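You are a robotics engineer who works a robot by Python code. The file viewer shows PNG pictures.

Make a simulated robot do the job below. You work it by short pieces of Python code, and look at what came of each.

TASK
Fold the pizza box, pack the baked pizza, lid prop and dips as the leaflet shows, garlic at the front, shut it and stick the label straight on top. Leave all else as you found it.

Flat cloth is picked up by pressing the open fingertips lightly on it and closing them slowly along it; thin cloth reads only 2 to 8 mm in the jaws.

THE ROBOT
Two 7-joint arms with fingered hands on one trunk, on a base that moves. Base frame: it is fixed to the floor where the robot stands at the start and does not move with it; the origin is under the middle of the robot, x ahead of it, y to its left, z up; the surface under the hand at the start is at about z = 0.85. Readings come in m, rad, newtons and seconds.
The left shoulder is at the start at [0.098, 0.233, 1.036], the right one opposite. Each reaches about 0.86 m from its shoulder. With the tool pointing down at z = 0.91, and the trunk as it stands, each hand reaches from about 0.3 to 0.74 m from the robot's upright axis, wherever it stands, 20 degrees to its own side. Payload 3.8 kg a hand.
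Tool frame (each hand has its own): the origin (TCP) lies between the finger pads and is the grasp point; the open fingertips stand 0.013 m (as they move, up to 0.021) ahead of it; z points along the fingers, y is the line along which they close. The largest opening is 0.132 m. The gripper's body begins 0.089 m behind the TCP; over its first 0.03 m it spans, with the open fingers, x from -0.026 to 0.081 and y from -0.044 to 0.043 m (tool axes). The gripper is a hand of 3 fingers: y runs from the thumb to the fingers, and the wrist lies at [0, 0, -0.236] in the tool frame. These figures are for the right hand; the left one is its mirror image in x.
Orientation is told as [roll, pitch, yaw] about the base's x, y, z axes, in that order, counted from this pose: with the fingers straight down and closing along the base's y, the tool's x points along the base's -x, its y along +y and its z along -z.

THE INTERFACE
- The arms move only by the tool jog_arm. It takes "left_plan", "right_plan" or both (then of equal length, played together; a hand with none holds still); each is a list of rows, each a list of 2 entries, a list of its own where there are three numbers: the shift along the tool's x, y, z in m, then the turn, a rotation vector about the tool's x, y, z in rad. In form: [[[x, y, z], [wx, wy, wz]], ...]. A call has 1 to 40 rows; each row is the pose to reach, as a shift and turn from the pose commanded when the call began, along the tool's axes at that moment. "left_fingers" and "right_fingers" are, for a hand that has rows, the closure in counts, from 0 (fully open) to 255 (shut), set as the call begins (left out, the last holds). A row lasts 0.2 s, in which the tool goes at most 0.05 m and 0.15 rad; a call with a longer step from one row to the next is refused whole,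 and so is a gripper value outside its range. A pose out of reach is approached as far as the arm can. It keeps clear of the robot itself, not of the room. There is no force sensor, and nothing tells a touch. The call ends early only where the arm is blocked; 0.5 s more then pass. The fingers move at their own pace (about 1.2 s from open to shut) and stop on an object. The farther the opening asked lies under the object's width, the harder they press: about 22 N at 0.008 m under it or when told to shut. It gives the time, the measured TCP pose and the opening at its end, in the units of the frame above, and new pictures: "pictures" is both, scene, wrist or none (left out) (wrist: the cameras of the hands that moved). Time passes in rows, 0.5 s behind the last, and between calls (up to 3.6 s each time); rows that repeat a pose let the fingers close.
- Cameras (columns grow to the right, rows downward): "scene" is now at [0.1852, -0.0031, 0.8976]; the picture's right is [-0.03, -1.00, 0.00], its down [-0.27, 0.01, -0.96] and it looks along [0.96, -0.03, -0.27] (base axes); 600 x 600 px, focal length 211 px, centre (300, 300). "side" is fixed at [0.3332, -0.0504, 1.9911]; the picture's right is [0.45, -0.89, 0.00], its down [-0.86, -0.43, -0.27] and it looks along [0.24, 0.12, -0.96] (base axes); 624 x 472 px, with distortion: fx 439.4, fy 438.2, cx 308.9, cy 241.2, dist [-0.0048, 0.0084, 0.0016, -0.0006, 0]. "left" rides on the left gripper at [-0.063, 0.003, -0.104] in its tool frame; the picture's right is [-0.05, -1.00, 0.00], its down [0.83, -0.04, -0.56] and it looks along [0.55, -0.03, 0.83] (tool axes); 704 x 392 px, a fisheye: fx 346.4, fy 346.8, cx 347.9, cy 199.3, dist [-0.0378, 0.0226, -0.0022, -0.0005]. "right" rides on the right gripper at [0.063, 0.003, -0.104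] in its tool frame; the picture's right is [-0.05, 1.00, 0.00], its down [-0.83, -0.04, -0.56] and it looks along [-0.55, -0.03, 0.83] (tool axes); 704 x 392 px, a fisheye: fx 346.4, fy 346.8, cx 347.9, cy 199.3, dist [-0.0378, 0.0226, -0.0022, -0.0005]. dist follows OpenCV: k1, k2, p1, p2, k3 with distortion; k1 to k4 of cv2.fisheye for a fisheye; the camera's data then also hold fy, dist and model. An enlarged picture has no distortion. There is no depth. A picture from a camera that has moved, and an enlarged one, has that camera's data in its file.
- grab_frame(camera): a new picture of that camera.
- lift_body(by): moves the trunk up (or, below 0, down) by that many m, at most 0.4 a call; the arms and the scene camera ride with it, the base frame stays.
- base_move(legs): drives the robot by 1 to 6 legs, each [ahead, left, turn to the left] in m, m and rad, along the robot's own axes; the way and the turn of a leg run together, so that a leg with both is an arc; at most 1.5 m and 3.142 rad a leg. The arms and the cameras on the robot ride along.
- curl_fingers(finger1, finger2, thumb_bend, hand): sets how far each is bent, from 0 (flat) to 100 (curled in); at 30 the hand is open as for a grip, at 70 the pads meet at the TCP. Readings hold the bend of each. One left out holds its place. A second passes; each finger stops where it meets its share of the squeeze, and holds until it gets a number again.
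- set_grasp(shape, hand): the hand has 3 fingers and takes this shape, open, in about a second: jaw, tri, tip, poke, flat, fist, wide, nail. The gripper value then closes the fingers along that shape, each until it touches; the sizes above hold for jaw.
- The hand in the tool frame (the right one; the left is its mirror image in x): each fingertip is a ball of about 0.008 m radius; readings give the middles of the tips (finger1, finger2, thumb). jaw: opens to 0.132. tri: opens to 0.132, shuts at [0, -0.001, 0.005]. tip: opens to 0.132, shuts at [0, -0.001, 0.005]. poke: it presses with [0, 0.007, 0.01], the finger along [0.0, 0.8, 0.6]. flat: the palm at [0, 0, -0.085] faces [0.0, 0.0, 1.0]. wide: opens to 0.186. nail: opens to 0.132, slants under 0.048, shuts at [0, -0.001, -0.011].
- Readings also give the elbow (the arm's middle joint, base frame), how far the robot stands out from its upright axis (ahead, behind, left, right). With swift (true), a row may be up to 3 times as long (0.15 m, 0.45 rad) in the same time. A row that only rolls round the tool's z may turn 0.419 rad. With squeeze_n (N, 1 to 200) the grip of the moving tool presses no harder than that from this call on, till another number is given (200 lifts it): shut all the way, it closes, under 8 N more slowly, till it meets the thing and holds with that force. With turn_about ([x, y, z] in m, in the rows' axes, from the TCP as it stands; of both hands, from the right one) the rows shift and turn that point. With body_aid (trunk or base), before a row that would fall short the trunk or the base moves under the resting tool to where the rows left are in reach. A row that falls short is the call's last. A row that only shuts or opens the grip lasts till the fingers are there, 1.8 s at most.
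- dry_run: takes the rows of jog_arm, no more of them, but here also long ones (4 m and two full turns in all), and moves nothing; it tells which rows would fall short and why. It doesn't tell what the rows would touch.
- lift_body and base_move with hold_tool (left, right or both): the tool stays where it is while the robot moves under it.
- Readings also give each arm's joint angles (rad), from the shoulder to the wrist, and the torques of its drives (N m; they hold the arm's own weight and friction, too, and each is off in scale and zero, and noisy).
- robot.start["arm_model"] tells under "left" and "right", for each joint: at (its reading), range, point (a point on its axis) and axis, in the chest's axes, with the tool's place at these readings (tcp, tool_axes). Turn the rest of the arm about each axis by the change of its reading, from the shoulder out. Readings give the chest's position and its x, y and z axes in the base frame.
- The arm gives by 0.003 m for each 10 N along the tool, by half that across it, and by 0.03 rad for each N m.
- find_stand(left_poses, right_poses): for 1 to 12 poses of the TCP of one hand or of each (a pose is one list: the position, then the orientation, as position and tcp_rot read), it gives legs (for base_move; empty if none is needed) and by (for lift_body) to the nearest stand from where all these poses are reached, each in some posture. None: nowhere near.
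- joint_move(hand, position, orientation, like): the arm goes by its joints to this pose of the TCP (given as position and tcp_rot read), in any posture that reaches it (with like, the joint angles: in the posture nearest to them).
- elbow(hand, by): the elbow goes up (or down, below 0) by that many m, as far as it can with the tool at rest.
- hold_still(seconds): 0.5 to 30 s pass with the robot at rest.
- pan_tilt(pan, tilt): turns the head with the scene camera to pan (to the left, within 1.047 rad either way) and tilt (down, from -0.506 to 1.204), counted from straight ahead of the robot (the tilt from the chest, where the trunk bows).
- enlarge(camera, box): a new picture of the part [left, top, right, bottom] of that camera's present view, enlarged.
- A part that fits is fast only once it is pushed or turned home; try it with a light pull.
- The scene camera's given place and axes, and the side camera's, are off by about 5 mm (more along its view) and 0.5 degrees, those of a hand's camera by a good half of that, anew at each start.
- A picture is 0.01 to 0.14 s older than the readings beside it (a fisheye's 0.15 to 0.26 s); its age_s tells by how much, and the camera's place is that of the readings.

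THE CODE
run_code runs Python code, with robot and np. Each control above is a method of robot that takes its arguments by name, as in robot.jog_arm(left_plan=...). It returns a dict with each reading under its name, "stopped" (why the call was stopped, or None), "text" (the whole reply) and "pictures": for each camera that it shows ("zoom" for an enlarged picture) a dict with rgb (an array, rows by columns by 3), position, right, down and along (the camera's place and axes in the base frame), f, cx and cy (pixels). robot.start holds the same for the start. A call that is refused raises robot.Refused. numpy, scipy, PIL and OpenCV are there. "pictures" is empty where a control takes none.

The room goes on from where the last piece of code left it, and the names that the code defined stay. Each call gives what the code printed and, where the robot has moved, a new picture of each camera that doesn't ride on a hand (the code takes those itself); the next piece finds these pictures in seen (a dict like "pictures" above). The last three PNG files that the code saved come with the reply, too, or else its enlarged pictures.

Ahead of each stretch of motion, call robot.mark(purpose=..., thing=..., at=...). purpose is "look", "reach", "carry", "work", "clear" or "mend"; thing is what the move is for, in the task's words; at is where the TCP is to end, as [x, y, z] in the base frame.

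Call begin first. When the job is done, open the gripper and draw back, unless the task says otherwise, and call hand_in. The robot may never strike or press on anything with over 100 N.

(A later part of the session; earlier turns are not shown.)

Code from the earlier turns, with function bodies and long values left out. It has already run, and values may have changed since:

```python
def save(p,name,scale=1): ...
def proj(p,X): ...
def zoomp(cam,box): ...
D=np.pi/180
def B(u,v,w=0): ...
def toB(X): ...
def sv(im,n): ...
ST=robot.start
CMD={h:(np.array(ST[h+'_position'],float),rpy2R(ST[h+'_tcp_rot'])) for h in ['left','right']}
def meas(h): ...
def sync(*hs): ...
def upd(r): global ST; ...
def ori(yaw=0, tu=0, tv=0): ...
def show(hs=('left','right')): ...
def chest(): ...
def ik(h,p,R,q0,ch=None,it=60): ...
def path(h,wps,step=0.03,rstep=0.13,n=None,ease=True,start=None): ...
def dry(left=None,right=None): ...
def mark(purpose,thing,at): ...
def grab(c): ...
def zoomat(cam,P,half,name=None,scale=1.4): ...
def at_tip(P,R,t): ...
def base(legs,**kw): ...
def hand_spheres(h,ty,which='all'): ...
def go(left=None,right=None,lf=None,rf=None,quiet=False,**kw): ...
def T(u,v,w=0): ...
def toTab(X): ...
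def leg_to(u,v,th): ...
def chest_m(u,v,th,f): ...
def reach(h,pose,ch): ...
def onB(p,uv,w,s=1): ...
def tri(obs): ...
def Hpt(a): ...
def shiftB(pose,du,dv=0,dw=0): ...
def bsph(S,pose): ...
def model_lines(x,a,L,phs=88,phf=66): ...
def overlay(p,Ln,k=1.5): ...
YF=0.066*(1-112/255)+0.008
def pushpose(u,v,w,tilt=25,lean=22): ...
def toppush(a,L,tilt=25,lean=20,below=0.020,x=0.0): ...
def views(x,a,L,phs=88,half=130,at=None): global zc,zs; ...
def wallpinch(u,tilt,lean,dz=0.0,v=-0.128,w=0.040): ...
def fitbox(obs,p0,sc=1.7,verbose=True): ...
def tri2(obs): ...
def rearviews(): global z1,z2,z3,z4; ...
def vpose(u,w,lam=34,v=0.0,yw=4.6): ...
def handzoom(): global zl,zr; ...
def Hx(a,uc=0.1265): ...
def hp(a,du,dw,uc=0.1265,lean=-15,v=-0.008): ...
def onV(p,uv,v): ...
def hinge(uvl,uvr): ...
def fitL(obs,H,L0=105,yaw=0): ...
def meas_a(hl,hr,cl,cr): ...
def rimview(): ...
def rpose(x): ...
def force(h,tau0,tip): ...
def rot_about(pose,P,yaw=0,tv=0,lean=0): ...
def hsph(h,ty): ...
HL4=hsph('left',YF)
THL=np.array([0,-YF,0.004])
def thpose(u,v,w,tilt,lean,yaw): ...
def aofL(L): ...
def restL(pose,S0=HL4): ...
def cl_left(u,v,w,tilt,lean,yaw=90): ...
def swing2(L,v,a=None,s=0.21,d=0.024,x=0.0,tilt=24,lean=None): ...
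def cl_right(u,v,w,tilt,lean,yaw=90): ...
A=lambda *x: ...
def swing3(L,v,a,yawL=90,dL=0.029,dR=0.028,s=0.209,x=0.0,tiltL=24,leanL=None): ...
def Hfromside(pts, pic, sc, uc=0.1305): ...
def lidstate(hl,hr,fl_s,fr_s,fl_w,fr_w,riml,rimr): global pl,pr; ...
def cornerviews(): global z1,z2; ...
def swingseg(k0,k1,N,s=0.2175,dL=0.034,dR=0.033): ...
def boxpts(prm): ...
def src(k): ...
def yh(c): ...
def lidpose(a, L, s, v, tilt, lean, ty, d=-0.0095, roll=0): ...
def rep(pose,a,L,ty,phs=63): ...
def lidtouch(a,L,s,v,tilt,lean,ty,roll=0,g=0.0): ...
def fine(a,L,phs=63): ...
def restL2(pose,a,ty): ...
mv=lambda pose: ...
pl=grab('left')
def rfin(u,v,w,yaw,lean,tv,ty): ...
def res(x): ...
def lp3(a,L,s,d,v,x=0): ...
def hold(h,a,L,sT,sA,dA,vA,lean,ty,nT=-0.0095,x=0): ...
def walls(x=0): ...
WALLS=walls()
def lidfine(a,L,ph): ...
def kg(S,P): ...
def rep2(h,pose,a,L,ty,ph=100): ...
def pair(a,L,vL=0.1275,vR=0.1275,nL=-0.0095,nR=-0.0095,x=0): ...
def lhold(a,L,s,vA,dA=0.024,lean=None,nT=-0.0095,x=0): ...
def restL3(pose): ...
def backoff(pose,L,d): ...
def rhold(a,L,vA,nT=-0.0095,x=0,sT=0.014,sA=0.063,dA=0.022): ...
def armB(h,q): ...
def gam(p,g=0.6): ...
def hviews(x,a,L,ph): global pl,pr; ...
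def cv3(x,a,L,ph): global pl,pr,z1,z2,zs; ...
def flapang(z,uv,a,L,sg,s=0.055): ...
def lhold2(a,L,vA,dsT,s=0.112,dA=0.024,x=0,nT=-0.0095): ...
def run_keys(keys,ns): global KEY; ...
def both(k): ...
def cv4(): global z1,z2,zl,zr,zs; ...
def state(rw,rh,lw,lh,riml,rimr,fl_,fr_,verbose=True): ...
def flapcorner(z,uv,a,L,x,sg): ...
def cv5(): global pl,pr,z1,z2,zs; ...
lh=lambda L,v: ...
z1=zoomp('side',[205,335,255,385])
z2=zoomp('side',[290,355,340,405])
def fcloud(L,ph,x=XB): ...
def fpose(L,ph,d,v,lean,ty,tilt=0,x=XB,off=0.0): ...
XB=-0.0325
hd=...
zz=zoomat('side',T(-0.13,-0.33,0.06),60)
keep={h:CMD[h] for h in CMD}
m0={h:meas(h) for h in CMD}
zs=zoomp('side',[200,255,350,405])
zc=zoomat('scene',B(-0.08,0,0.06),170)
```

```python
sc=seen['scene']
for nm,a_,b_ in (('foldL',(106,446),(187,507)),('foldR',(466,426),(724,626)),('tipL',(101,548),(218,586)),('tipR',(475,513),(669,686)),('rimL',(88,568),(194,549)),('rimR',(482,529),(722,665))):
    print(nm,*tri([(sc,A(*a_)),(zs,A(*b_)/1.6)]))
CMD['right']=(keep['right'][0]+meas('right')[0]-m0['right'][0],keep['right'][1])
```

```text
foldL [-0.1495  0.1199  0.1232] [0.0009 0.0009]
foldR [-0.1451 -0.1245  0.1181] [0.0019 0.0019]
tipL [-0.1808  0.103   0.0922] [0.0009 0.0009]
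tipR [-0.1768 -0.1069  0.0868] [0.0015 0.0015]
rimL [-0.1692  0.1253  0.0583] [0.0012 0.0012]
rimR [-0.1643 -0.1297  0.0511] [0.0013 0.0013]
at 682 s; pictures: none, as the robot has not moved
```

```python
XB=-0.034
F0=fpose(165,59.5,0.026,0.035,8,YF,x=XB,off=0.006)
W=[shiftB(CMD['left'],-0.005,0.0,0.028),(B(-0.075,0.085,0.155),ori(55,8,-14)),shiftB(F0,-0.006,0.003,0.028),F0]
PL=path('left',W,step=0.035,rstep=0.14);fc=fcloud(165,59.5,XB);al=np.vstack(list(fc.values())+[WALLS+A(XB,0,0)])
g=[round(kg(bsph(HL4,p),al)) for p in PL];print(g);hd=toB(chest()[0]+chest()[1]@A(0.185,0,-0.09))
print(min(((np.linalg.norm(bsph(HL4,p)[:,:3]-hd,axis=1)-HL4[:,3]).min()-0.062) for p in PL));dry(left=PL)
assert min(g[2:])>2
go(left=PL);show(('right',));tl0=list(ST['left_joint torques'])
def fv(L,ph):
    global zs,pl,zc
    ml=model_lines(XB,90,L,88,ph)
    zs=zoomp('side',[200,255,350,405]);save(zs,'a.png',1.6);zc=zoomat('scene',B(-0.14,0,0.07),215);sv(overlay(zc,ml,1.7),'b.png');pl=grab('left');sv(overlay(gam(pl,0.7),ml,1.6),'c.png')
fv(165,59.5)
```

```text
[22, 26, 24, 23, 21, 19, 18, 18, 16, 12, 10, 19, 27, 29, 6]
0.039720335649839816
dry: every row is in reach
left B [-135.1   34.3  123.4] err [-0.7 -0.7 -2. ] roterr [ 0.  -0.1  0. ] w 0.0742 elb [-143.  299.  494.] q [ 2.13  0.76 -1.76  2.18 -1.46  1.1   1.85]
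    tips(B) [[-178.1, 46.0, 112.3], [-179.1, 22.3, 111.3], [-89.0, 34.2, 126.1]] tq [14.3, 3.51, 3.2, 0.58, -0.34, 0.21, -0.24]
right B [ 80.3 -97.9  72.8] err [5.2 3.9 7.2] roterr [ 1.4 -0.6 -0.4] w 0.0739 elb [-142. -245.  411.] q [ 1.93  0.51 -1.97  1.04 -0.98  1.23 -0.64]
    tips(B) [[80.6, -144.2, 69.0], [57.1, -138.9, 69.8], [91.5, -53.7, 67.5]] tq [17.18, 5.27, 4.22, -2.49, -0.02, -0.02, 0.03]
at 685 s; pictures: scene, side, a.png, b.png, c.png
```

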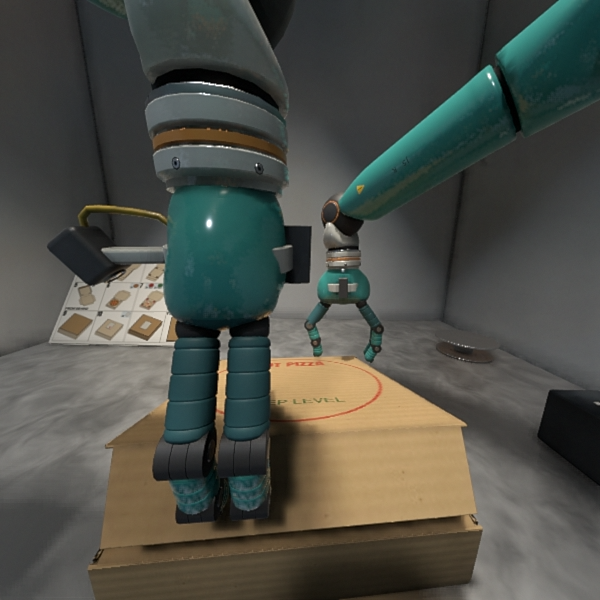

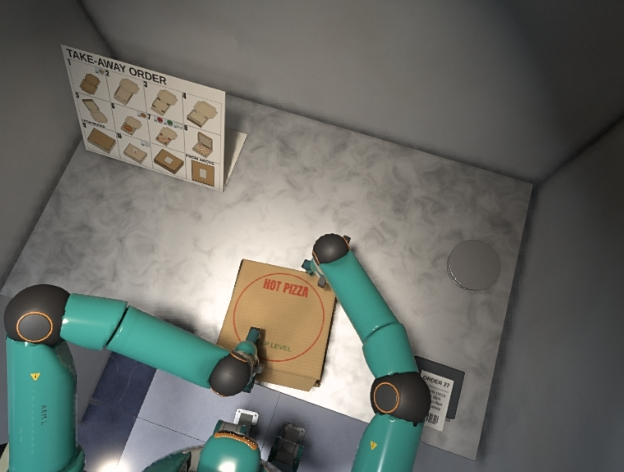

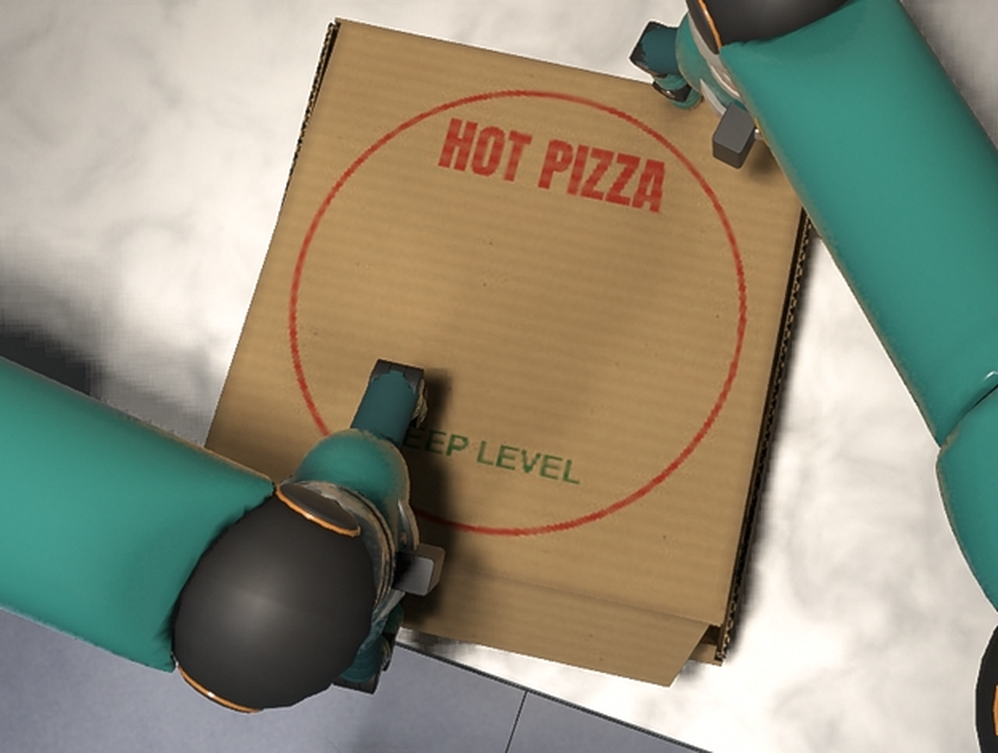

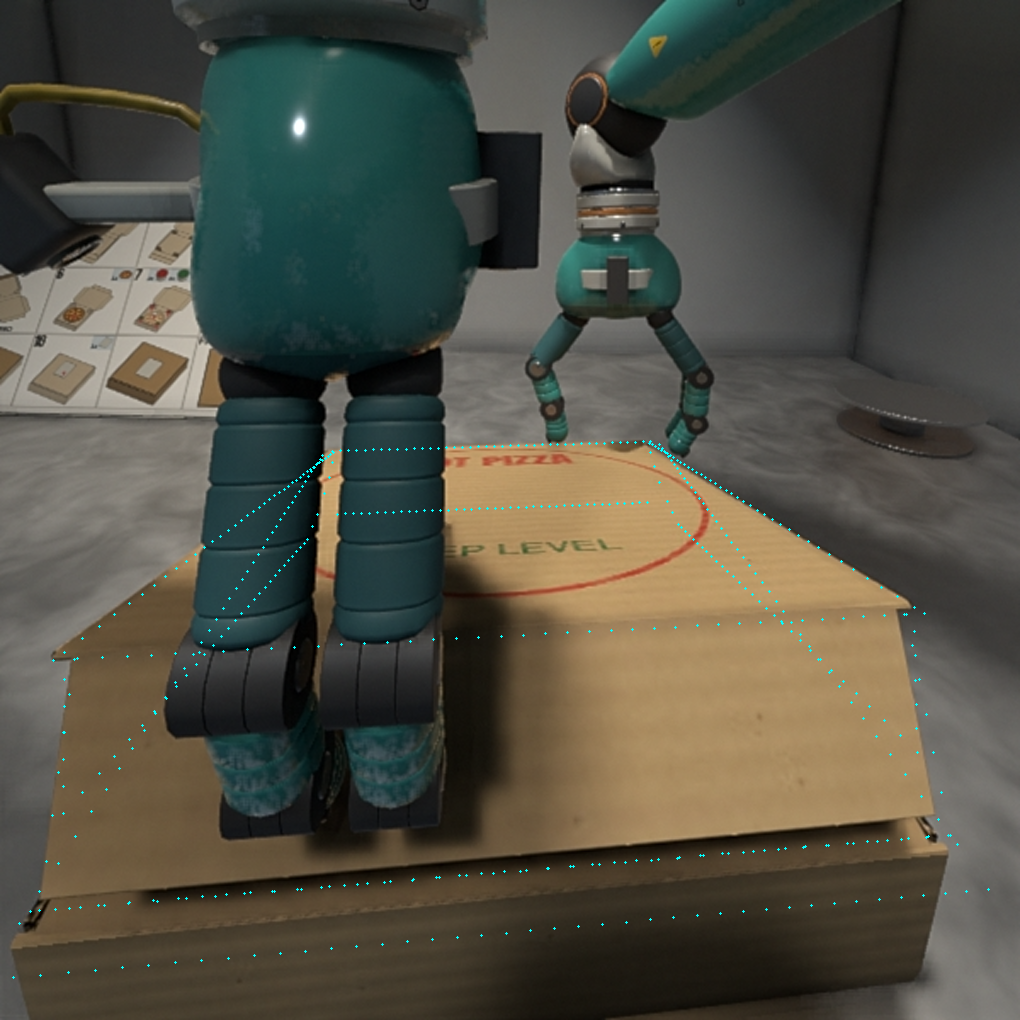

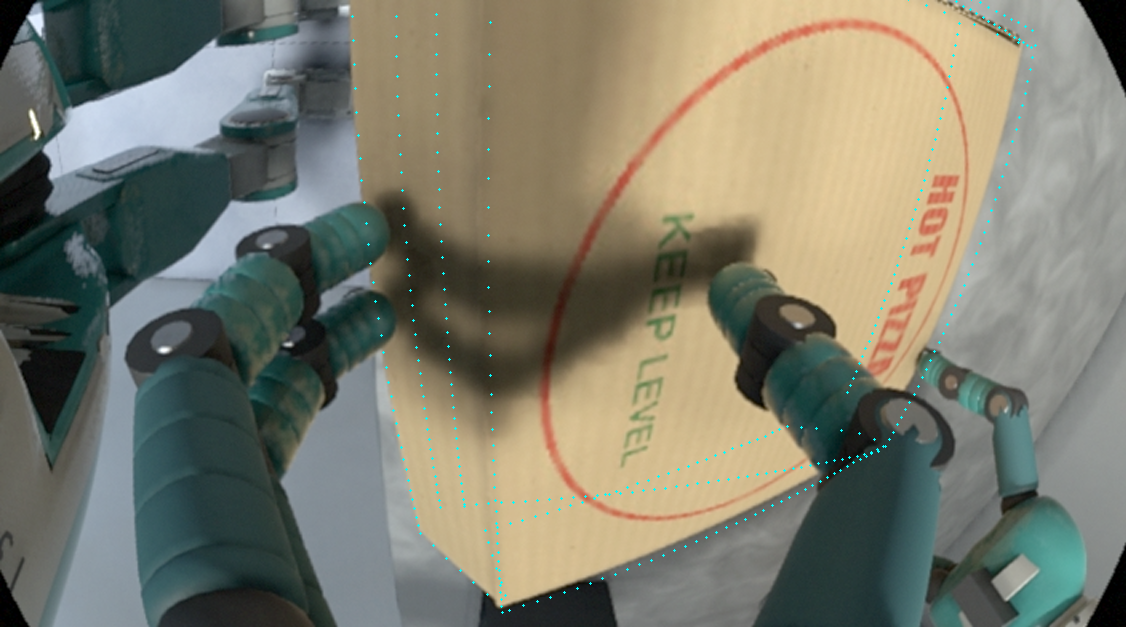

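```python
sync('right');RPz=shiftB(CMD['right'],-0.003,0,-0.0065)
def fp(L,ph,d,ln,off): return shiftB(fpose(L,ph,d,0.035,ln,YF,x=XB,off=off),0,0,0.0015)
W=[fp(165,62,0.026,8,0.0),fp(165,76,0.025,9,-0.001),fp(165,92,0.0235,10,-0.002),fp(165.8,104,0.0225,11,-0.003),fp(168,105,0.0225,12,-0.003)]
PL=path('left',W,n=12);PR=path('right',[RPz],n=3)
mark('work',"lid's front flap",W[-1][0])
go(left=PL,right=PR);print(ST['left_fingertips'],force('left',tl0,A(0,YF,0.005))[0])
fv(168,104);sv(overlay(gam(zoomat('scene',B(-0.155,-0.075,0.065),75),0.6),model_lines(XB,90,168,88,104),1.6),'a.png')
```

```text
left B [-116.7   33.8  101.4] err [-2.4 -1.2 -0. ] roterr [-0.1  0.5 -0. ] w 0.0748 elb [-138.  292.  484.] q [ 2.09  0.73 -1.81  2.17 -1.59  1.08  1.9 ]
    tips(B) [[-159.2, 45.4, 87.7], [-159.9, 21.9, 86.8], [-70.8, 33.7, 106.9]] tq [14.88, 5.53, 2.28, -0.48, -1.55, 0.75, -0.21]
right B [ 80.8 -98.1  70.9] err [ 3.5 -0.1  4.6] roterr [ 0.8 -0.5 -0.6] w 0.0745 elb [-141. -251.  413.] q [ 1.93  0.52 -1.97  1.07 -0.98  1.21 -0.63]
    tips(B) [[80.6, -144.3, 66.4], [57.1, -138.8, 67.1], [92.5, -53.9, 66.3]] tq [12.19, 2.39, 2.6, 0.23, 0.39, 0.81, -0.16]
[[-0.0116, 0.0444, 0.0049], [0.0119, 0.0453, 0.0057], [0.0001, -0.046, 0.0038]] [ 4.9  1.  -1.2]
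at 688 s; pictures: scene, side, b.png, c.png, a.png
```

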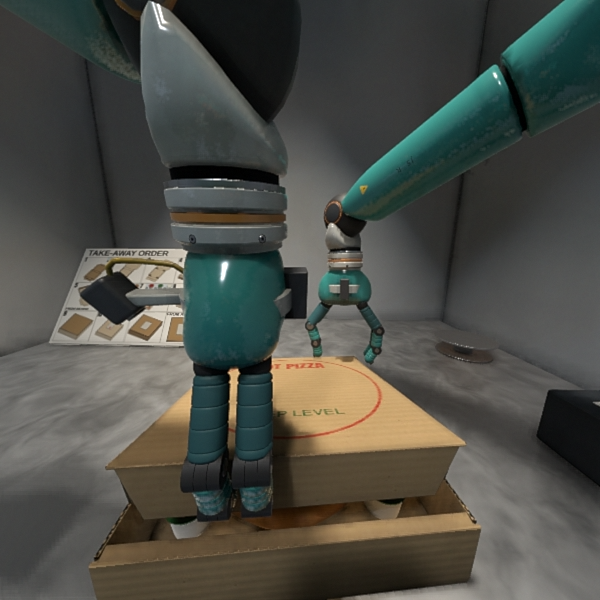

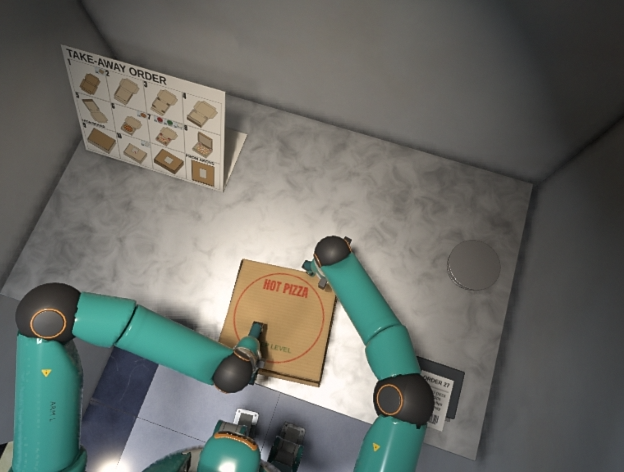

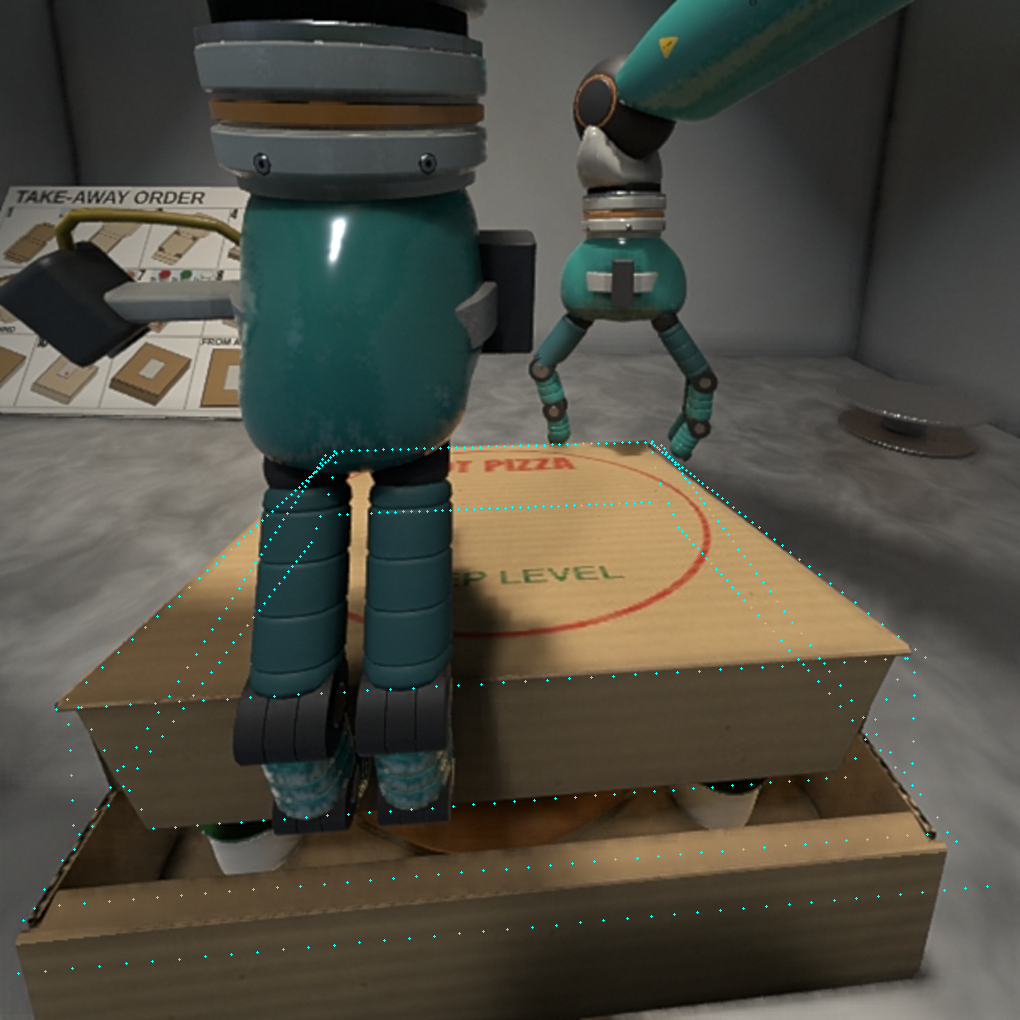

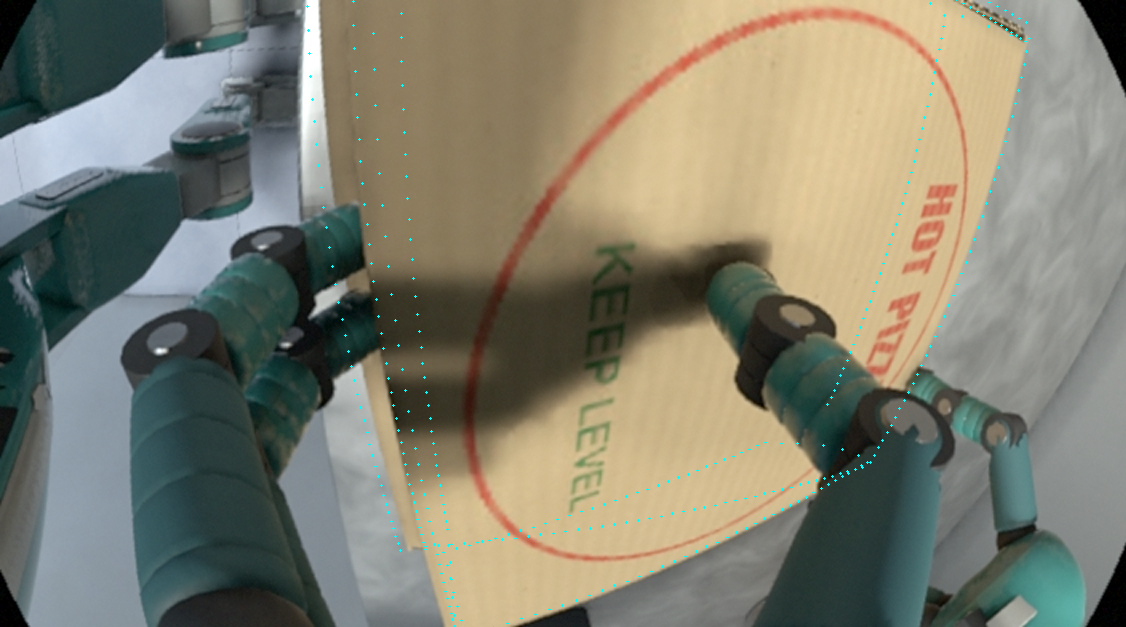

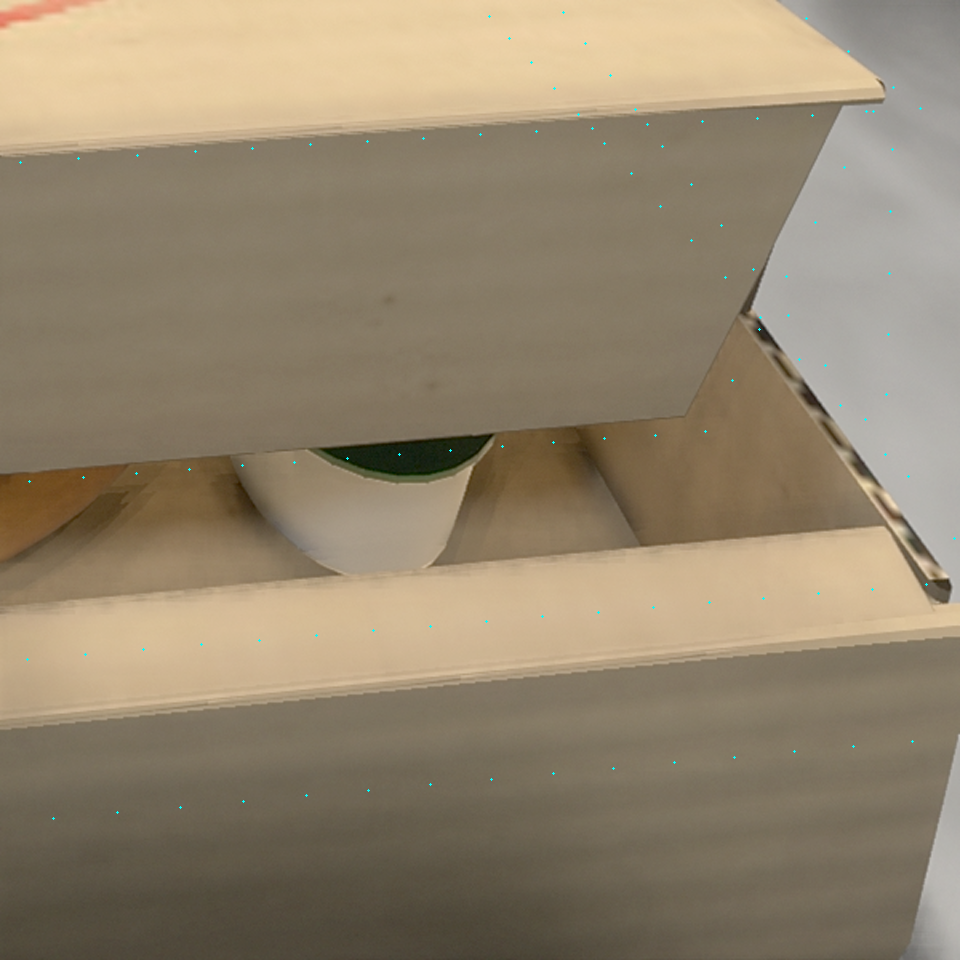

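```python
Q1=fp(172,103,0.0225,14,-0.003);th=lambda P:toB(P[0]+P[1]@THL);print(th(Q1),toB(Q1[0]+Q1[1]@A(0,YF,0.005)))
Q2=at_tip(B(-0.096,0.035,0.0925),ori(90,11,0),THL);Q3=at_tip(B(-0.0975,0.035,0.0645),ori(90,8,0),THL)
print([toB(Q[0]+Q[1]@A(0,YF,0.005)).round(4) for Q in (Q2,Q3)])
PL=path('left',[Q1],n=4)+path('left',[Q2,Q3],n=10,start=Q1)
mark('work','lid of the pizza box',Q3[0])
go(left=PL,right=[CMD['right']]*len(PL));print(ST['left_fingertips'],force('left',tl0,THL)[0])
fv(180,90)
```

```text
[-0.07244942  0.035       0.09240927] [-0.15955695  0.035       0.06966031]
[array([-0.1842,  0.035 ,  0.0743]), array([-0.1865,  0.035 ,  0.051 ])]
left B [-143.4   33.6   62.6] err [-0.8 -1.4  0.4] roterr [ 0.2 -0.   0. ] w 0.0741 elb [-124.  280.  456.] q [ 2.03  0.67 -1.84  2.19 -1.65  1.04  1.98]
    tips(B) [[-186.5, 45.8, 49.9], [-187.5, 21.7, 50.6], [-96.6, 34.1, 64.5]] tq [13.94, 3.45, 2.37, 2.7, -0.34, 0.04, -0.12]
right B [ 79.6 -97.6  71. ] err [2.2 0.3 4.7] roterr [ 0.5 -0.3 -0.2] w 0.073 elb [-142. -248.  412.] q [ 1.93  0.52 -1.97  1.07 -0.98  1.21 -0.63]
    tips(B) [[79.7, -143.9, 66.7], [56.2, -138.5, 67.5], [90.9, -53.4, 66.2]] tq [13.54, 2.87, 3.06, -1.34, 0.11, 0.53, -0.06]
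[[-0.0122, 0.0444, 0.0066], [0.0119, 0.0453, 0.0057], [-0.0005, -0.0466, 0.0046]] [-2.4  0.6 -0.4]
at 692 s; pictures: scene, side, a.png, b.png, c.png
```

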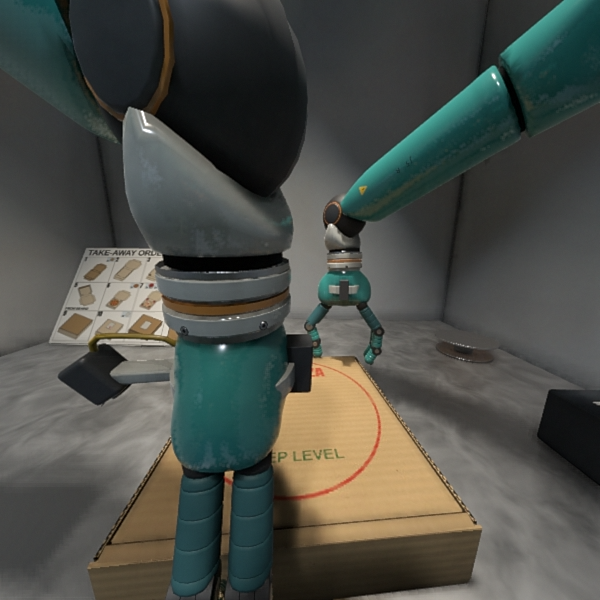

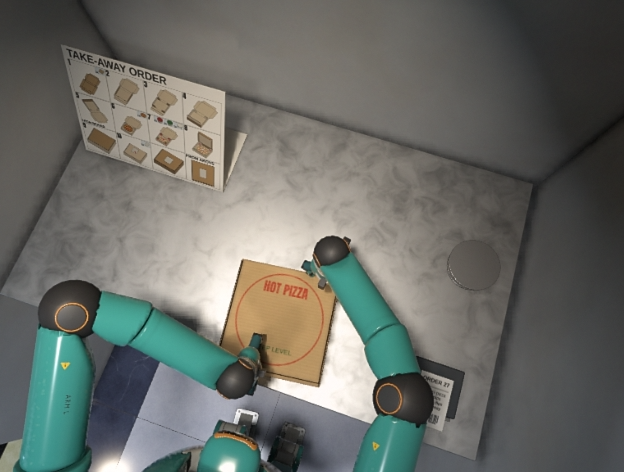

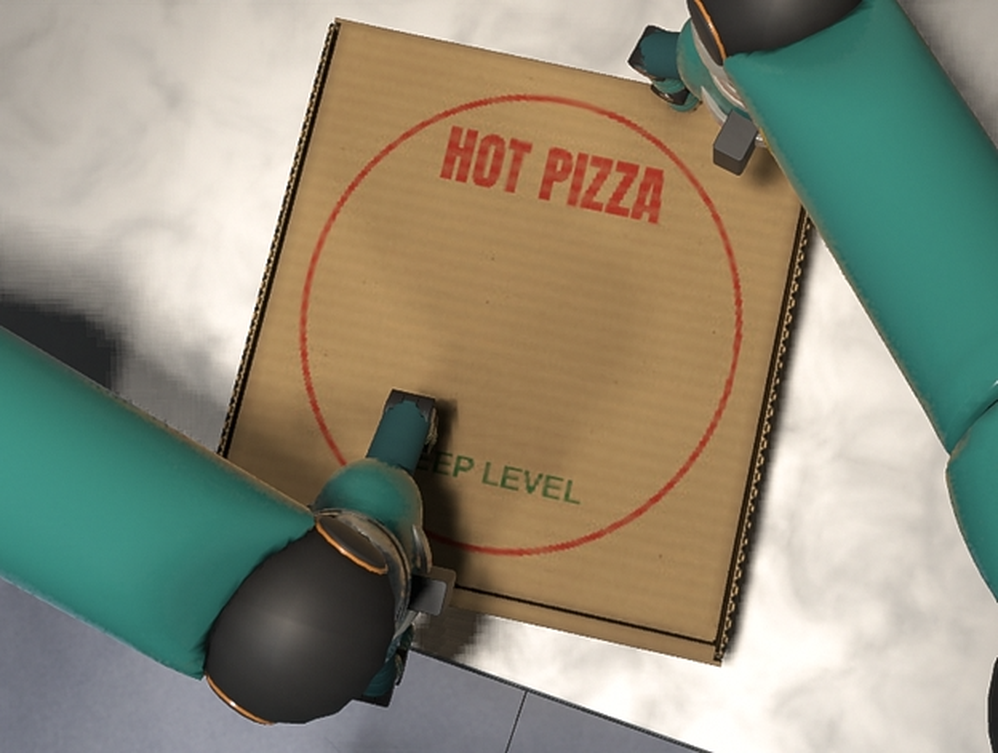

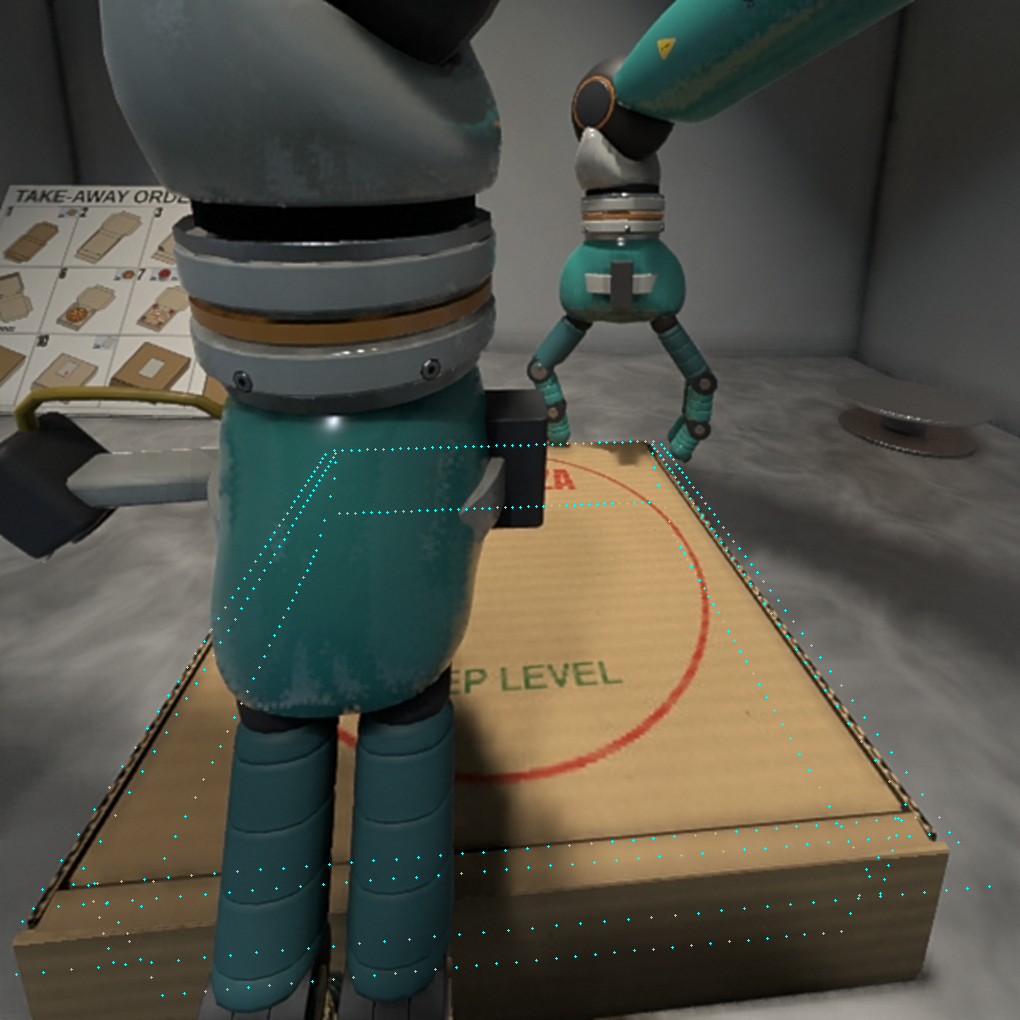

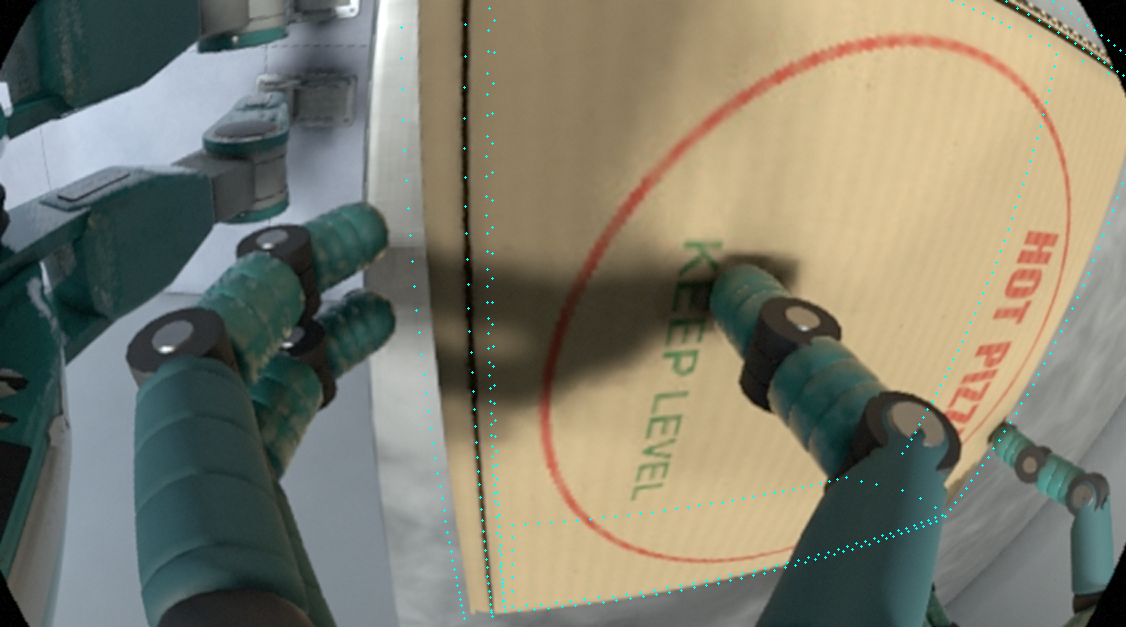

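```python
zz=zoomat('side',T(-0.13,-0.33,0.06),55);save(zz,'a.png',1.4)
print(proj(grab('scene'),T(-0.13,-0.33,0.065)),proj(grab('left'),T(-0.13,-0.33,0.065)),proj(grab('right'),T(-0.13,-0.33,0.065)))
sv(np.vstack([gam(grab('left'),0.7)['rgb'],gam(grab('right'),0.7)['rgb']]),'b.png')
zf=zoomp('side',[95,130,225,200]);save(zf,'c.png',1.6)
print(robot.start.keys());print({k:v for k,v in ST.items() if 'pan' in k or 'tilt' in k or 'head' in k})
```

```text
[[721.08684712 447.40381134]] [[342.90366982 465.27921772]] [[700.97712821 271.31757771]]
dict_keys(['stopped', 'text', 'time', 'left_position', 'left_tcp_rot', 'left_gripper_width', 'left_shape', 'left_bend', 'left_fingertips', 'left_joint angles', 'left_joint torques', 'left_elbow', 'right_position', 'right_tcp_rot', 'right_gripper_width', 'right_shape', 'right_bend', 'right_fingertips', 'right_joint angles', 'right_joint torques', 'right_elbow', 'trunk travel left (down, up)', 'robot x, y, heading', 'stands out', 'chest position', 'chest axes', 'head pan, tilt', 'pictures', 'arm_model'])
{'robot x, y, heading': [-0.0325, -0.0242, 0.181], 'head pan, tilt': [0.002, 0.199]}
at 692 s; pictures: a.png, b.png, c.png
```

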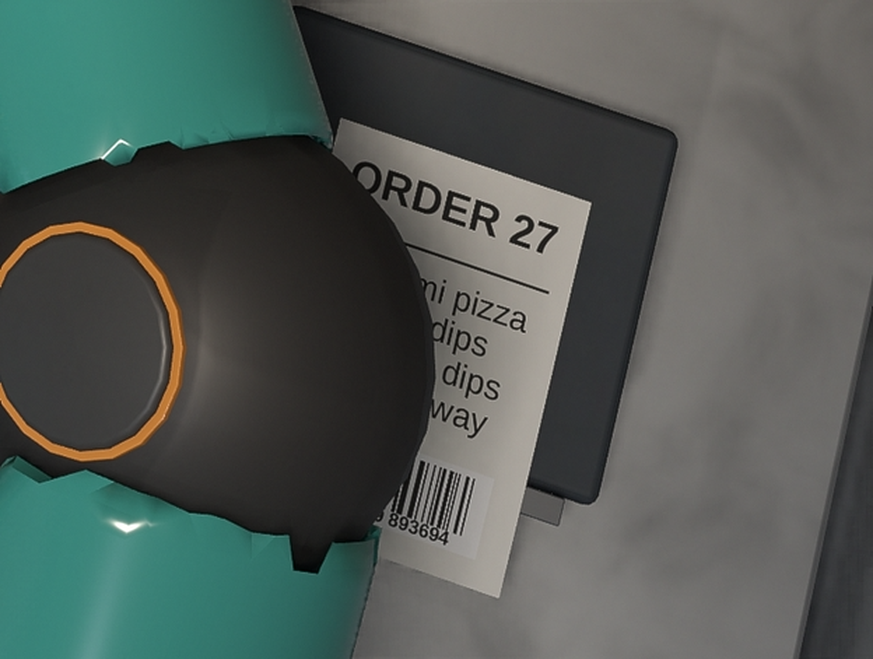

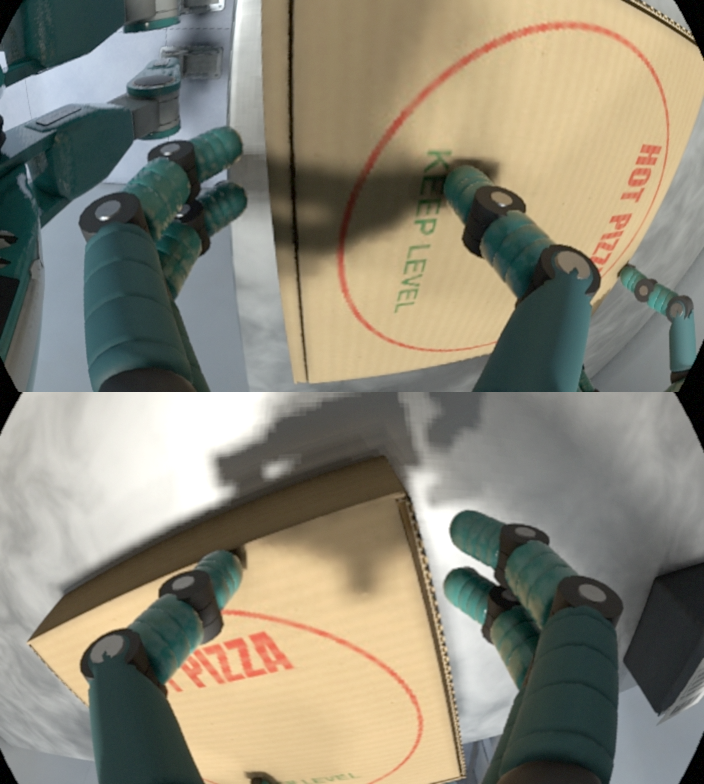

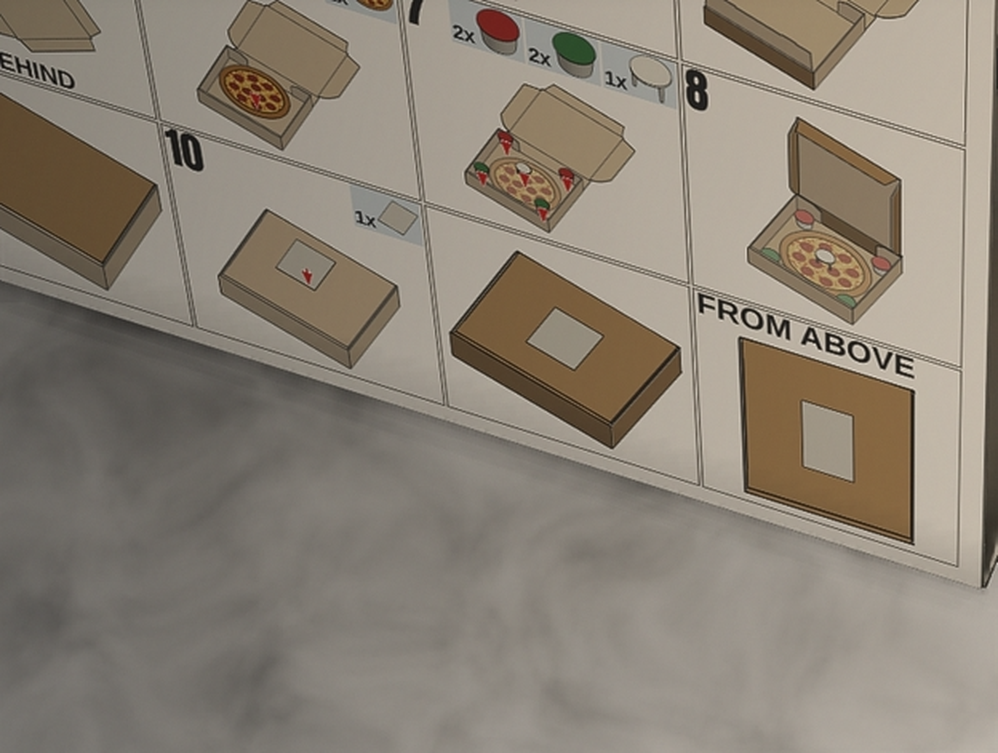

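```python
PL=path('left',[shiftB(CMD['left'],0,0.004,0.035)],n=4);PR=path('right',[shiftB(CMD['right'],-0.005,0,0.04)],n=4)
mark('clear','lid of the pizza box',PL[-1][0])
go(left=PL,right=PR)
zc=zoomat('scene',B(-0.14,-0.06,0.06),130);save(zc,'a.png',1.6)
zs=zoomp('side',[200,255,350,405]);save(zs,'b.png',1.6)
```

```text
left B [-143.7   38.2   95.8] err [-1.1 -0.8 -1.4] roterr [ 0.1 -0.   0.1] w 0.0739 elb [-134.  291.  484.] q [ 2.1   0.73 -1.8   2.22 -1.55  1.07  1.93]
    tips(B) [[-186.8, 50.4, 83.1], [-187.8, 26.2, 83.8], [-97.6, 37.7, 98.5]] tq [14.42, 3.21, 3.08, 1.16, -0.45, 0.1, -0.26]
right B [ 73.7 -97.8 106.9] err [1.3 0.1 0.6] roterr [-0.   0.1  0.1] w 0.0746 elb [-147. -253.  433.] q [ 1.99  0.56 -1.96  1.11 -0.97  1.27 -0.61]
    tips(B) [[73.9, -144.1, 103.1], [50.4, -138.8, 104.0], [84.8, -53.6, 101.6]] tq [16.89, 4.78, 4.69, -3.19, -0.01, 0.07, -0.03]
at 693 s; pictures: scene, side, a.png, b.png
```

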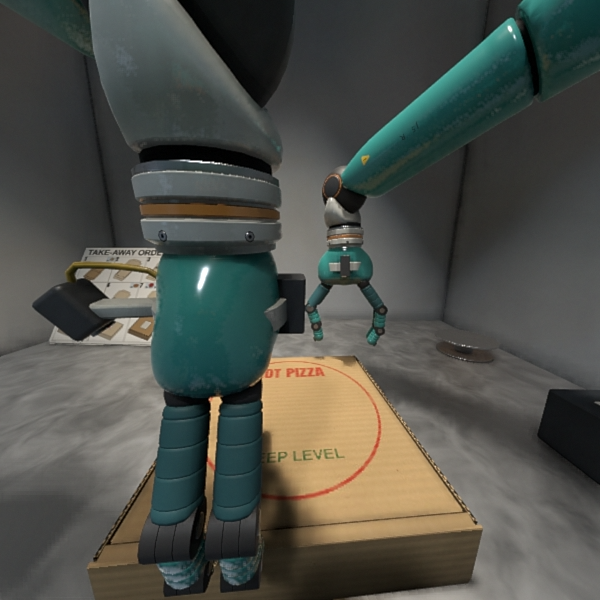

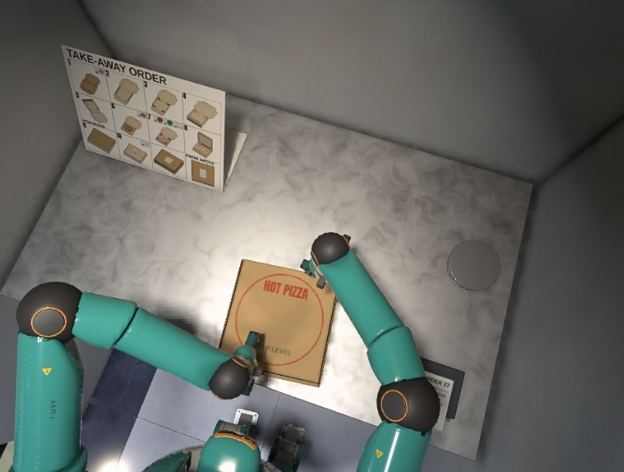

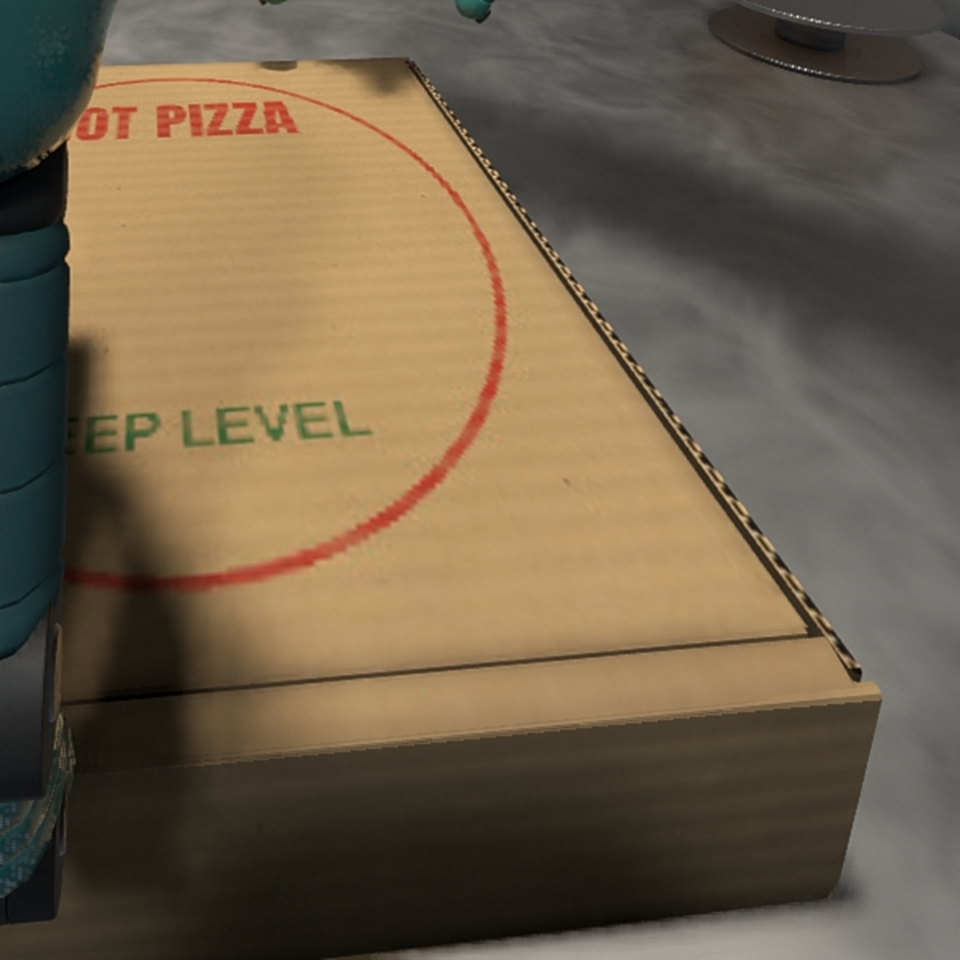

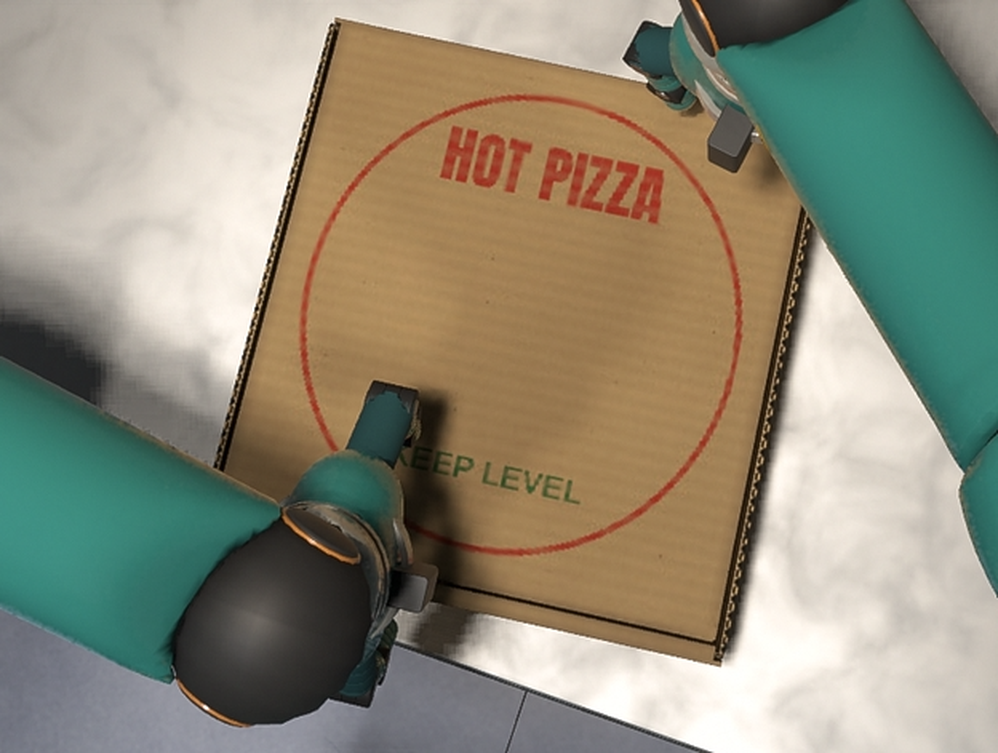

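```python
mark('look','label',CMD['right'][0])
r=upd(robot.pan_tilt(pan=-0.7,tilt=0.3))
zp=zoomat('scene',T(-0.14,-0.32,0.055),62);save(gam(zp,0.6),'a.png',1.7)
zq=zoomat('scene',T(-0.175,-0.32,0.06),28);save(gam(zq,0.6),'b.png',1.7)
```

```text
at 695 s; pictures: scene, side, a.png, b.png
```

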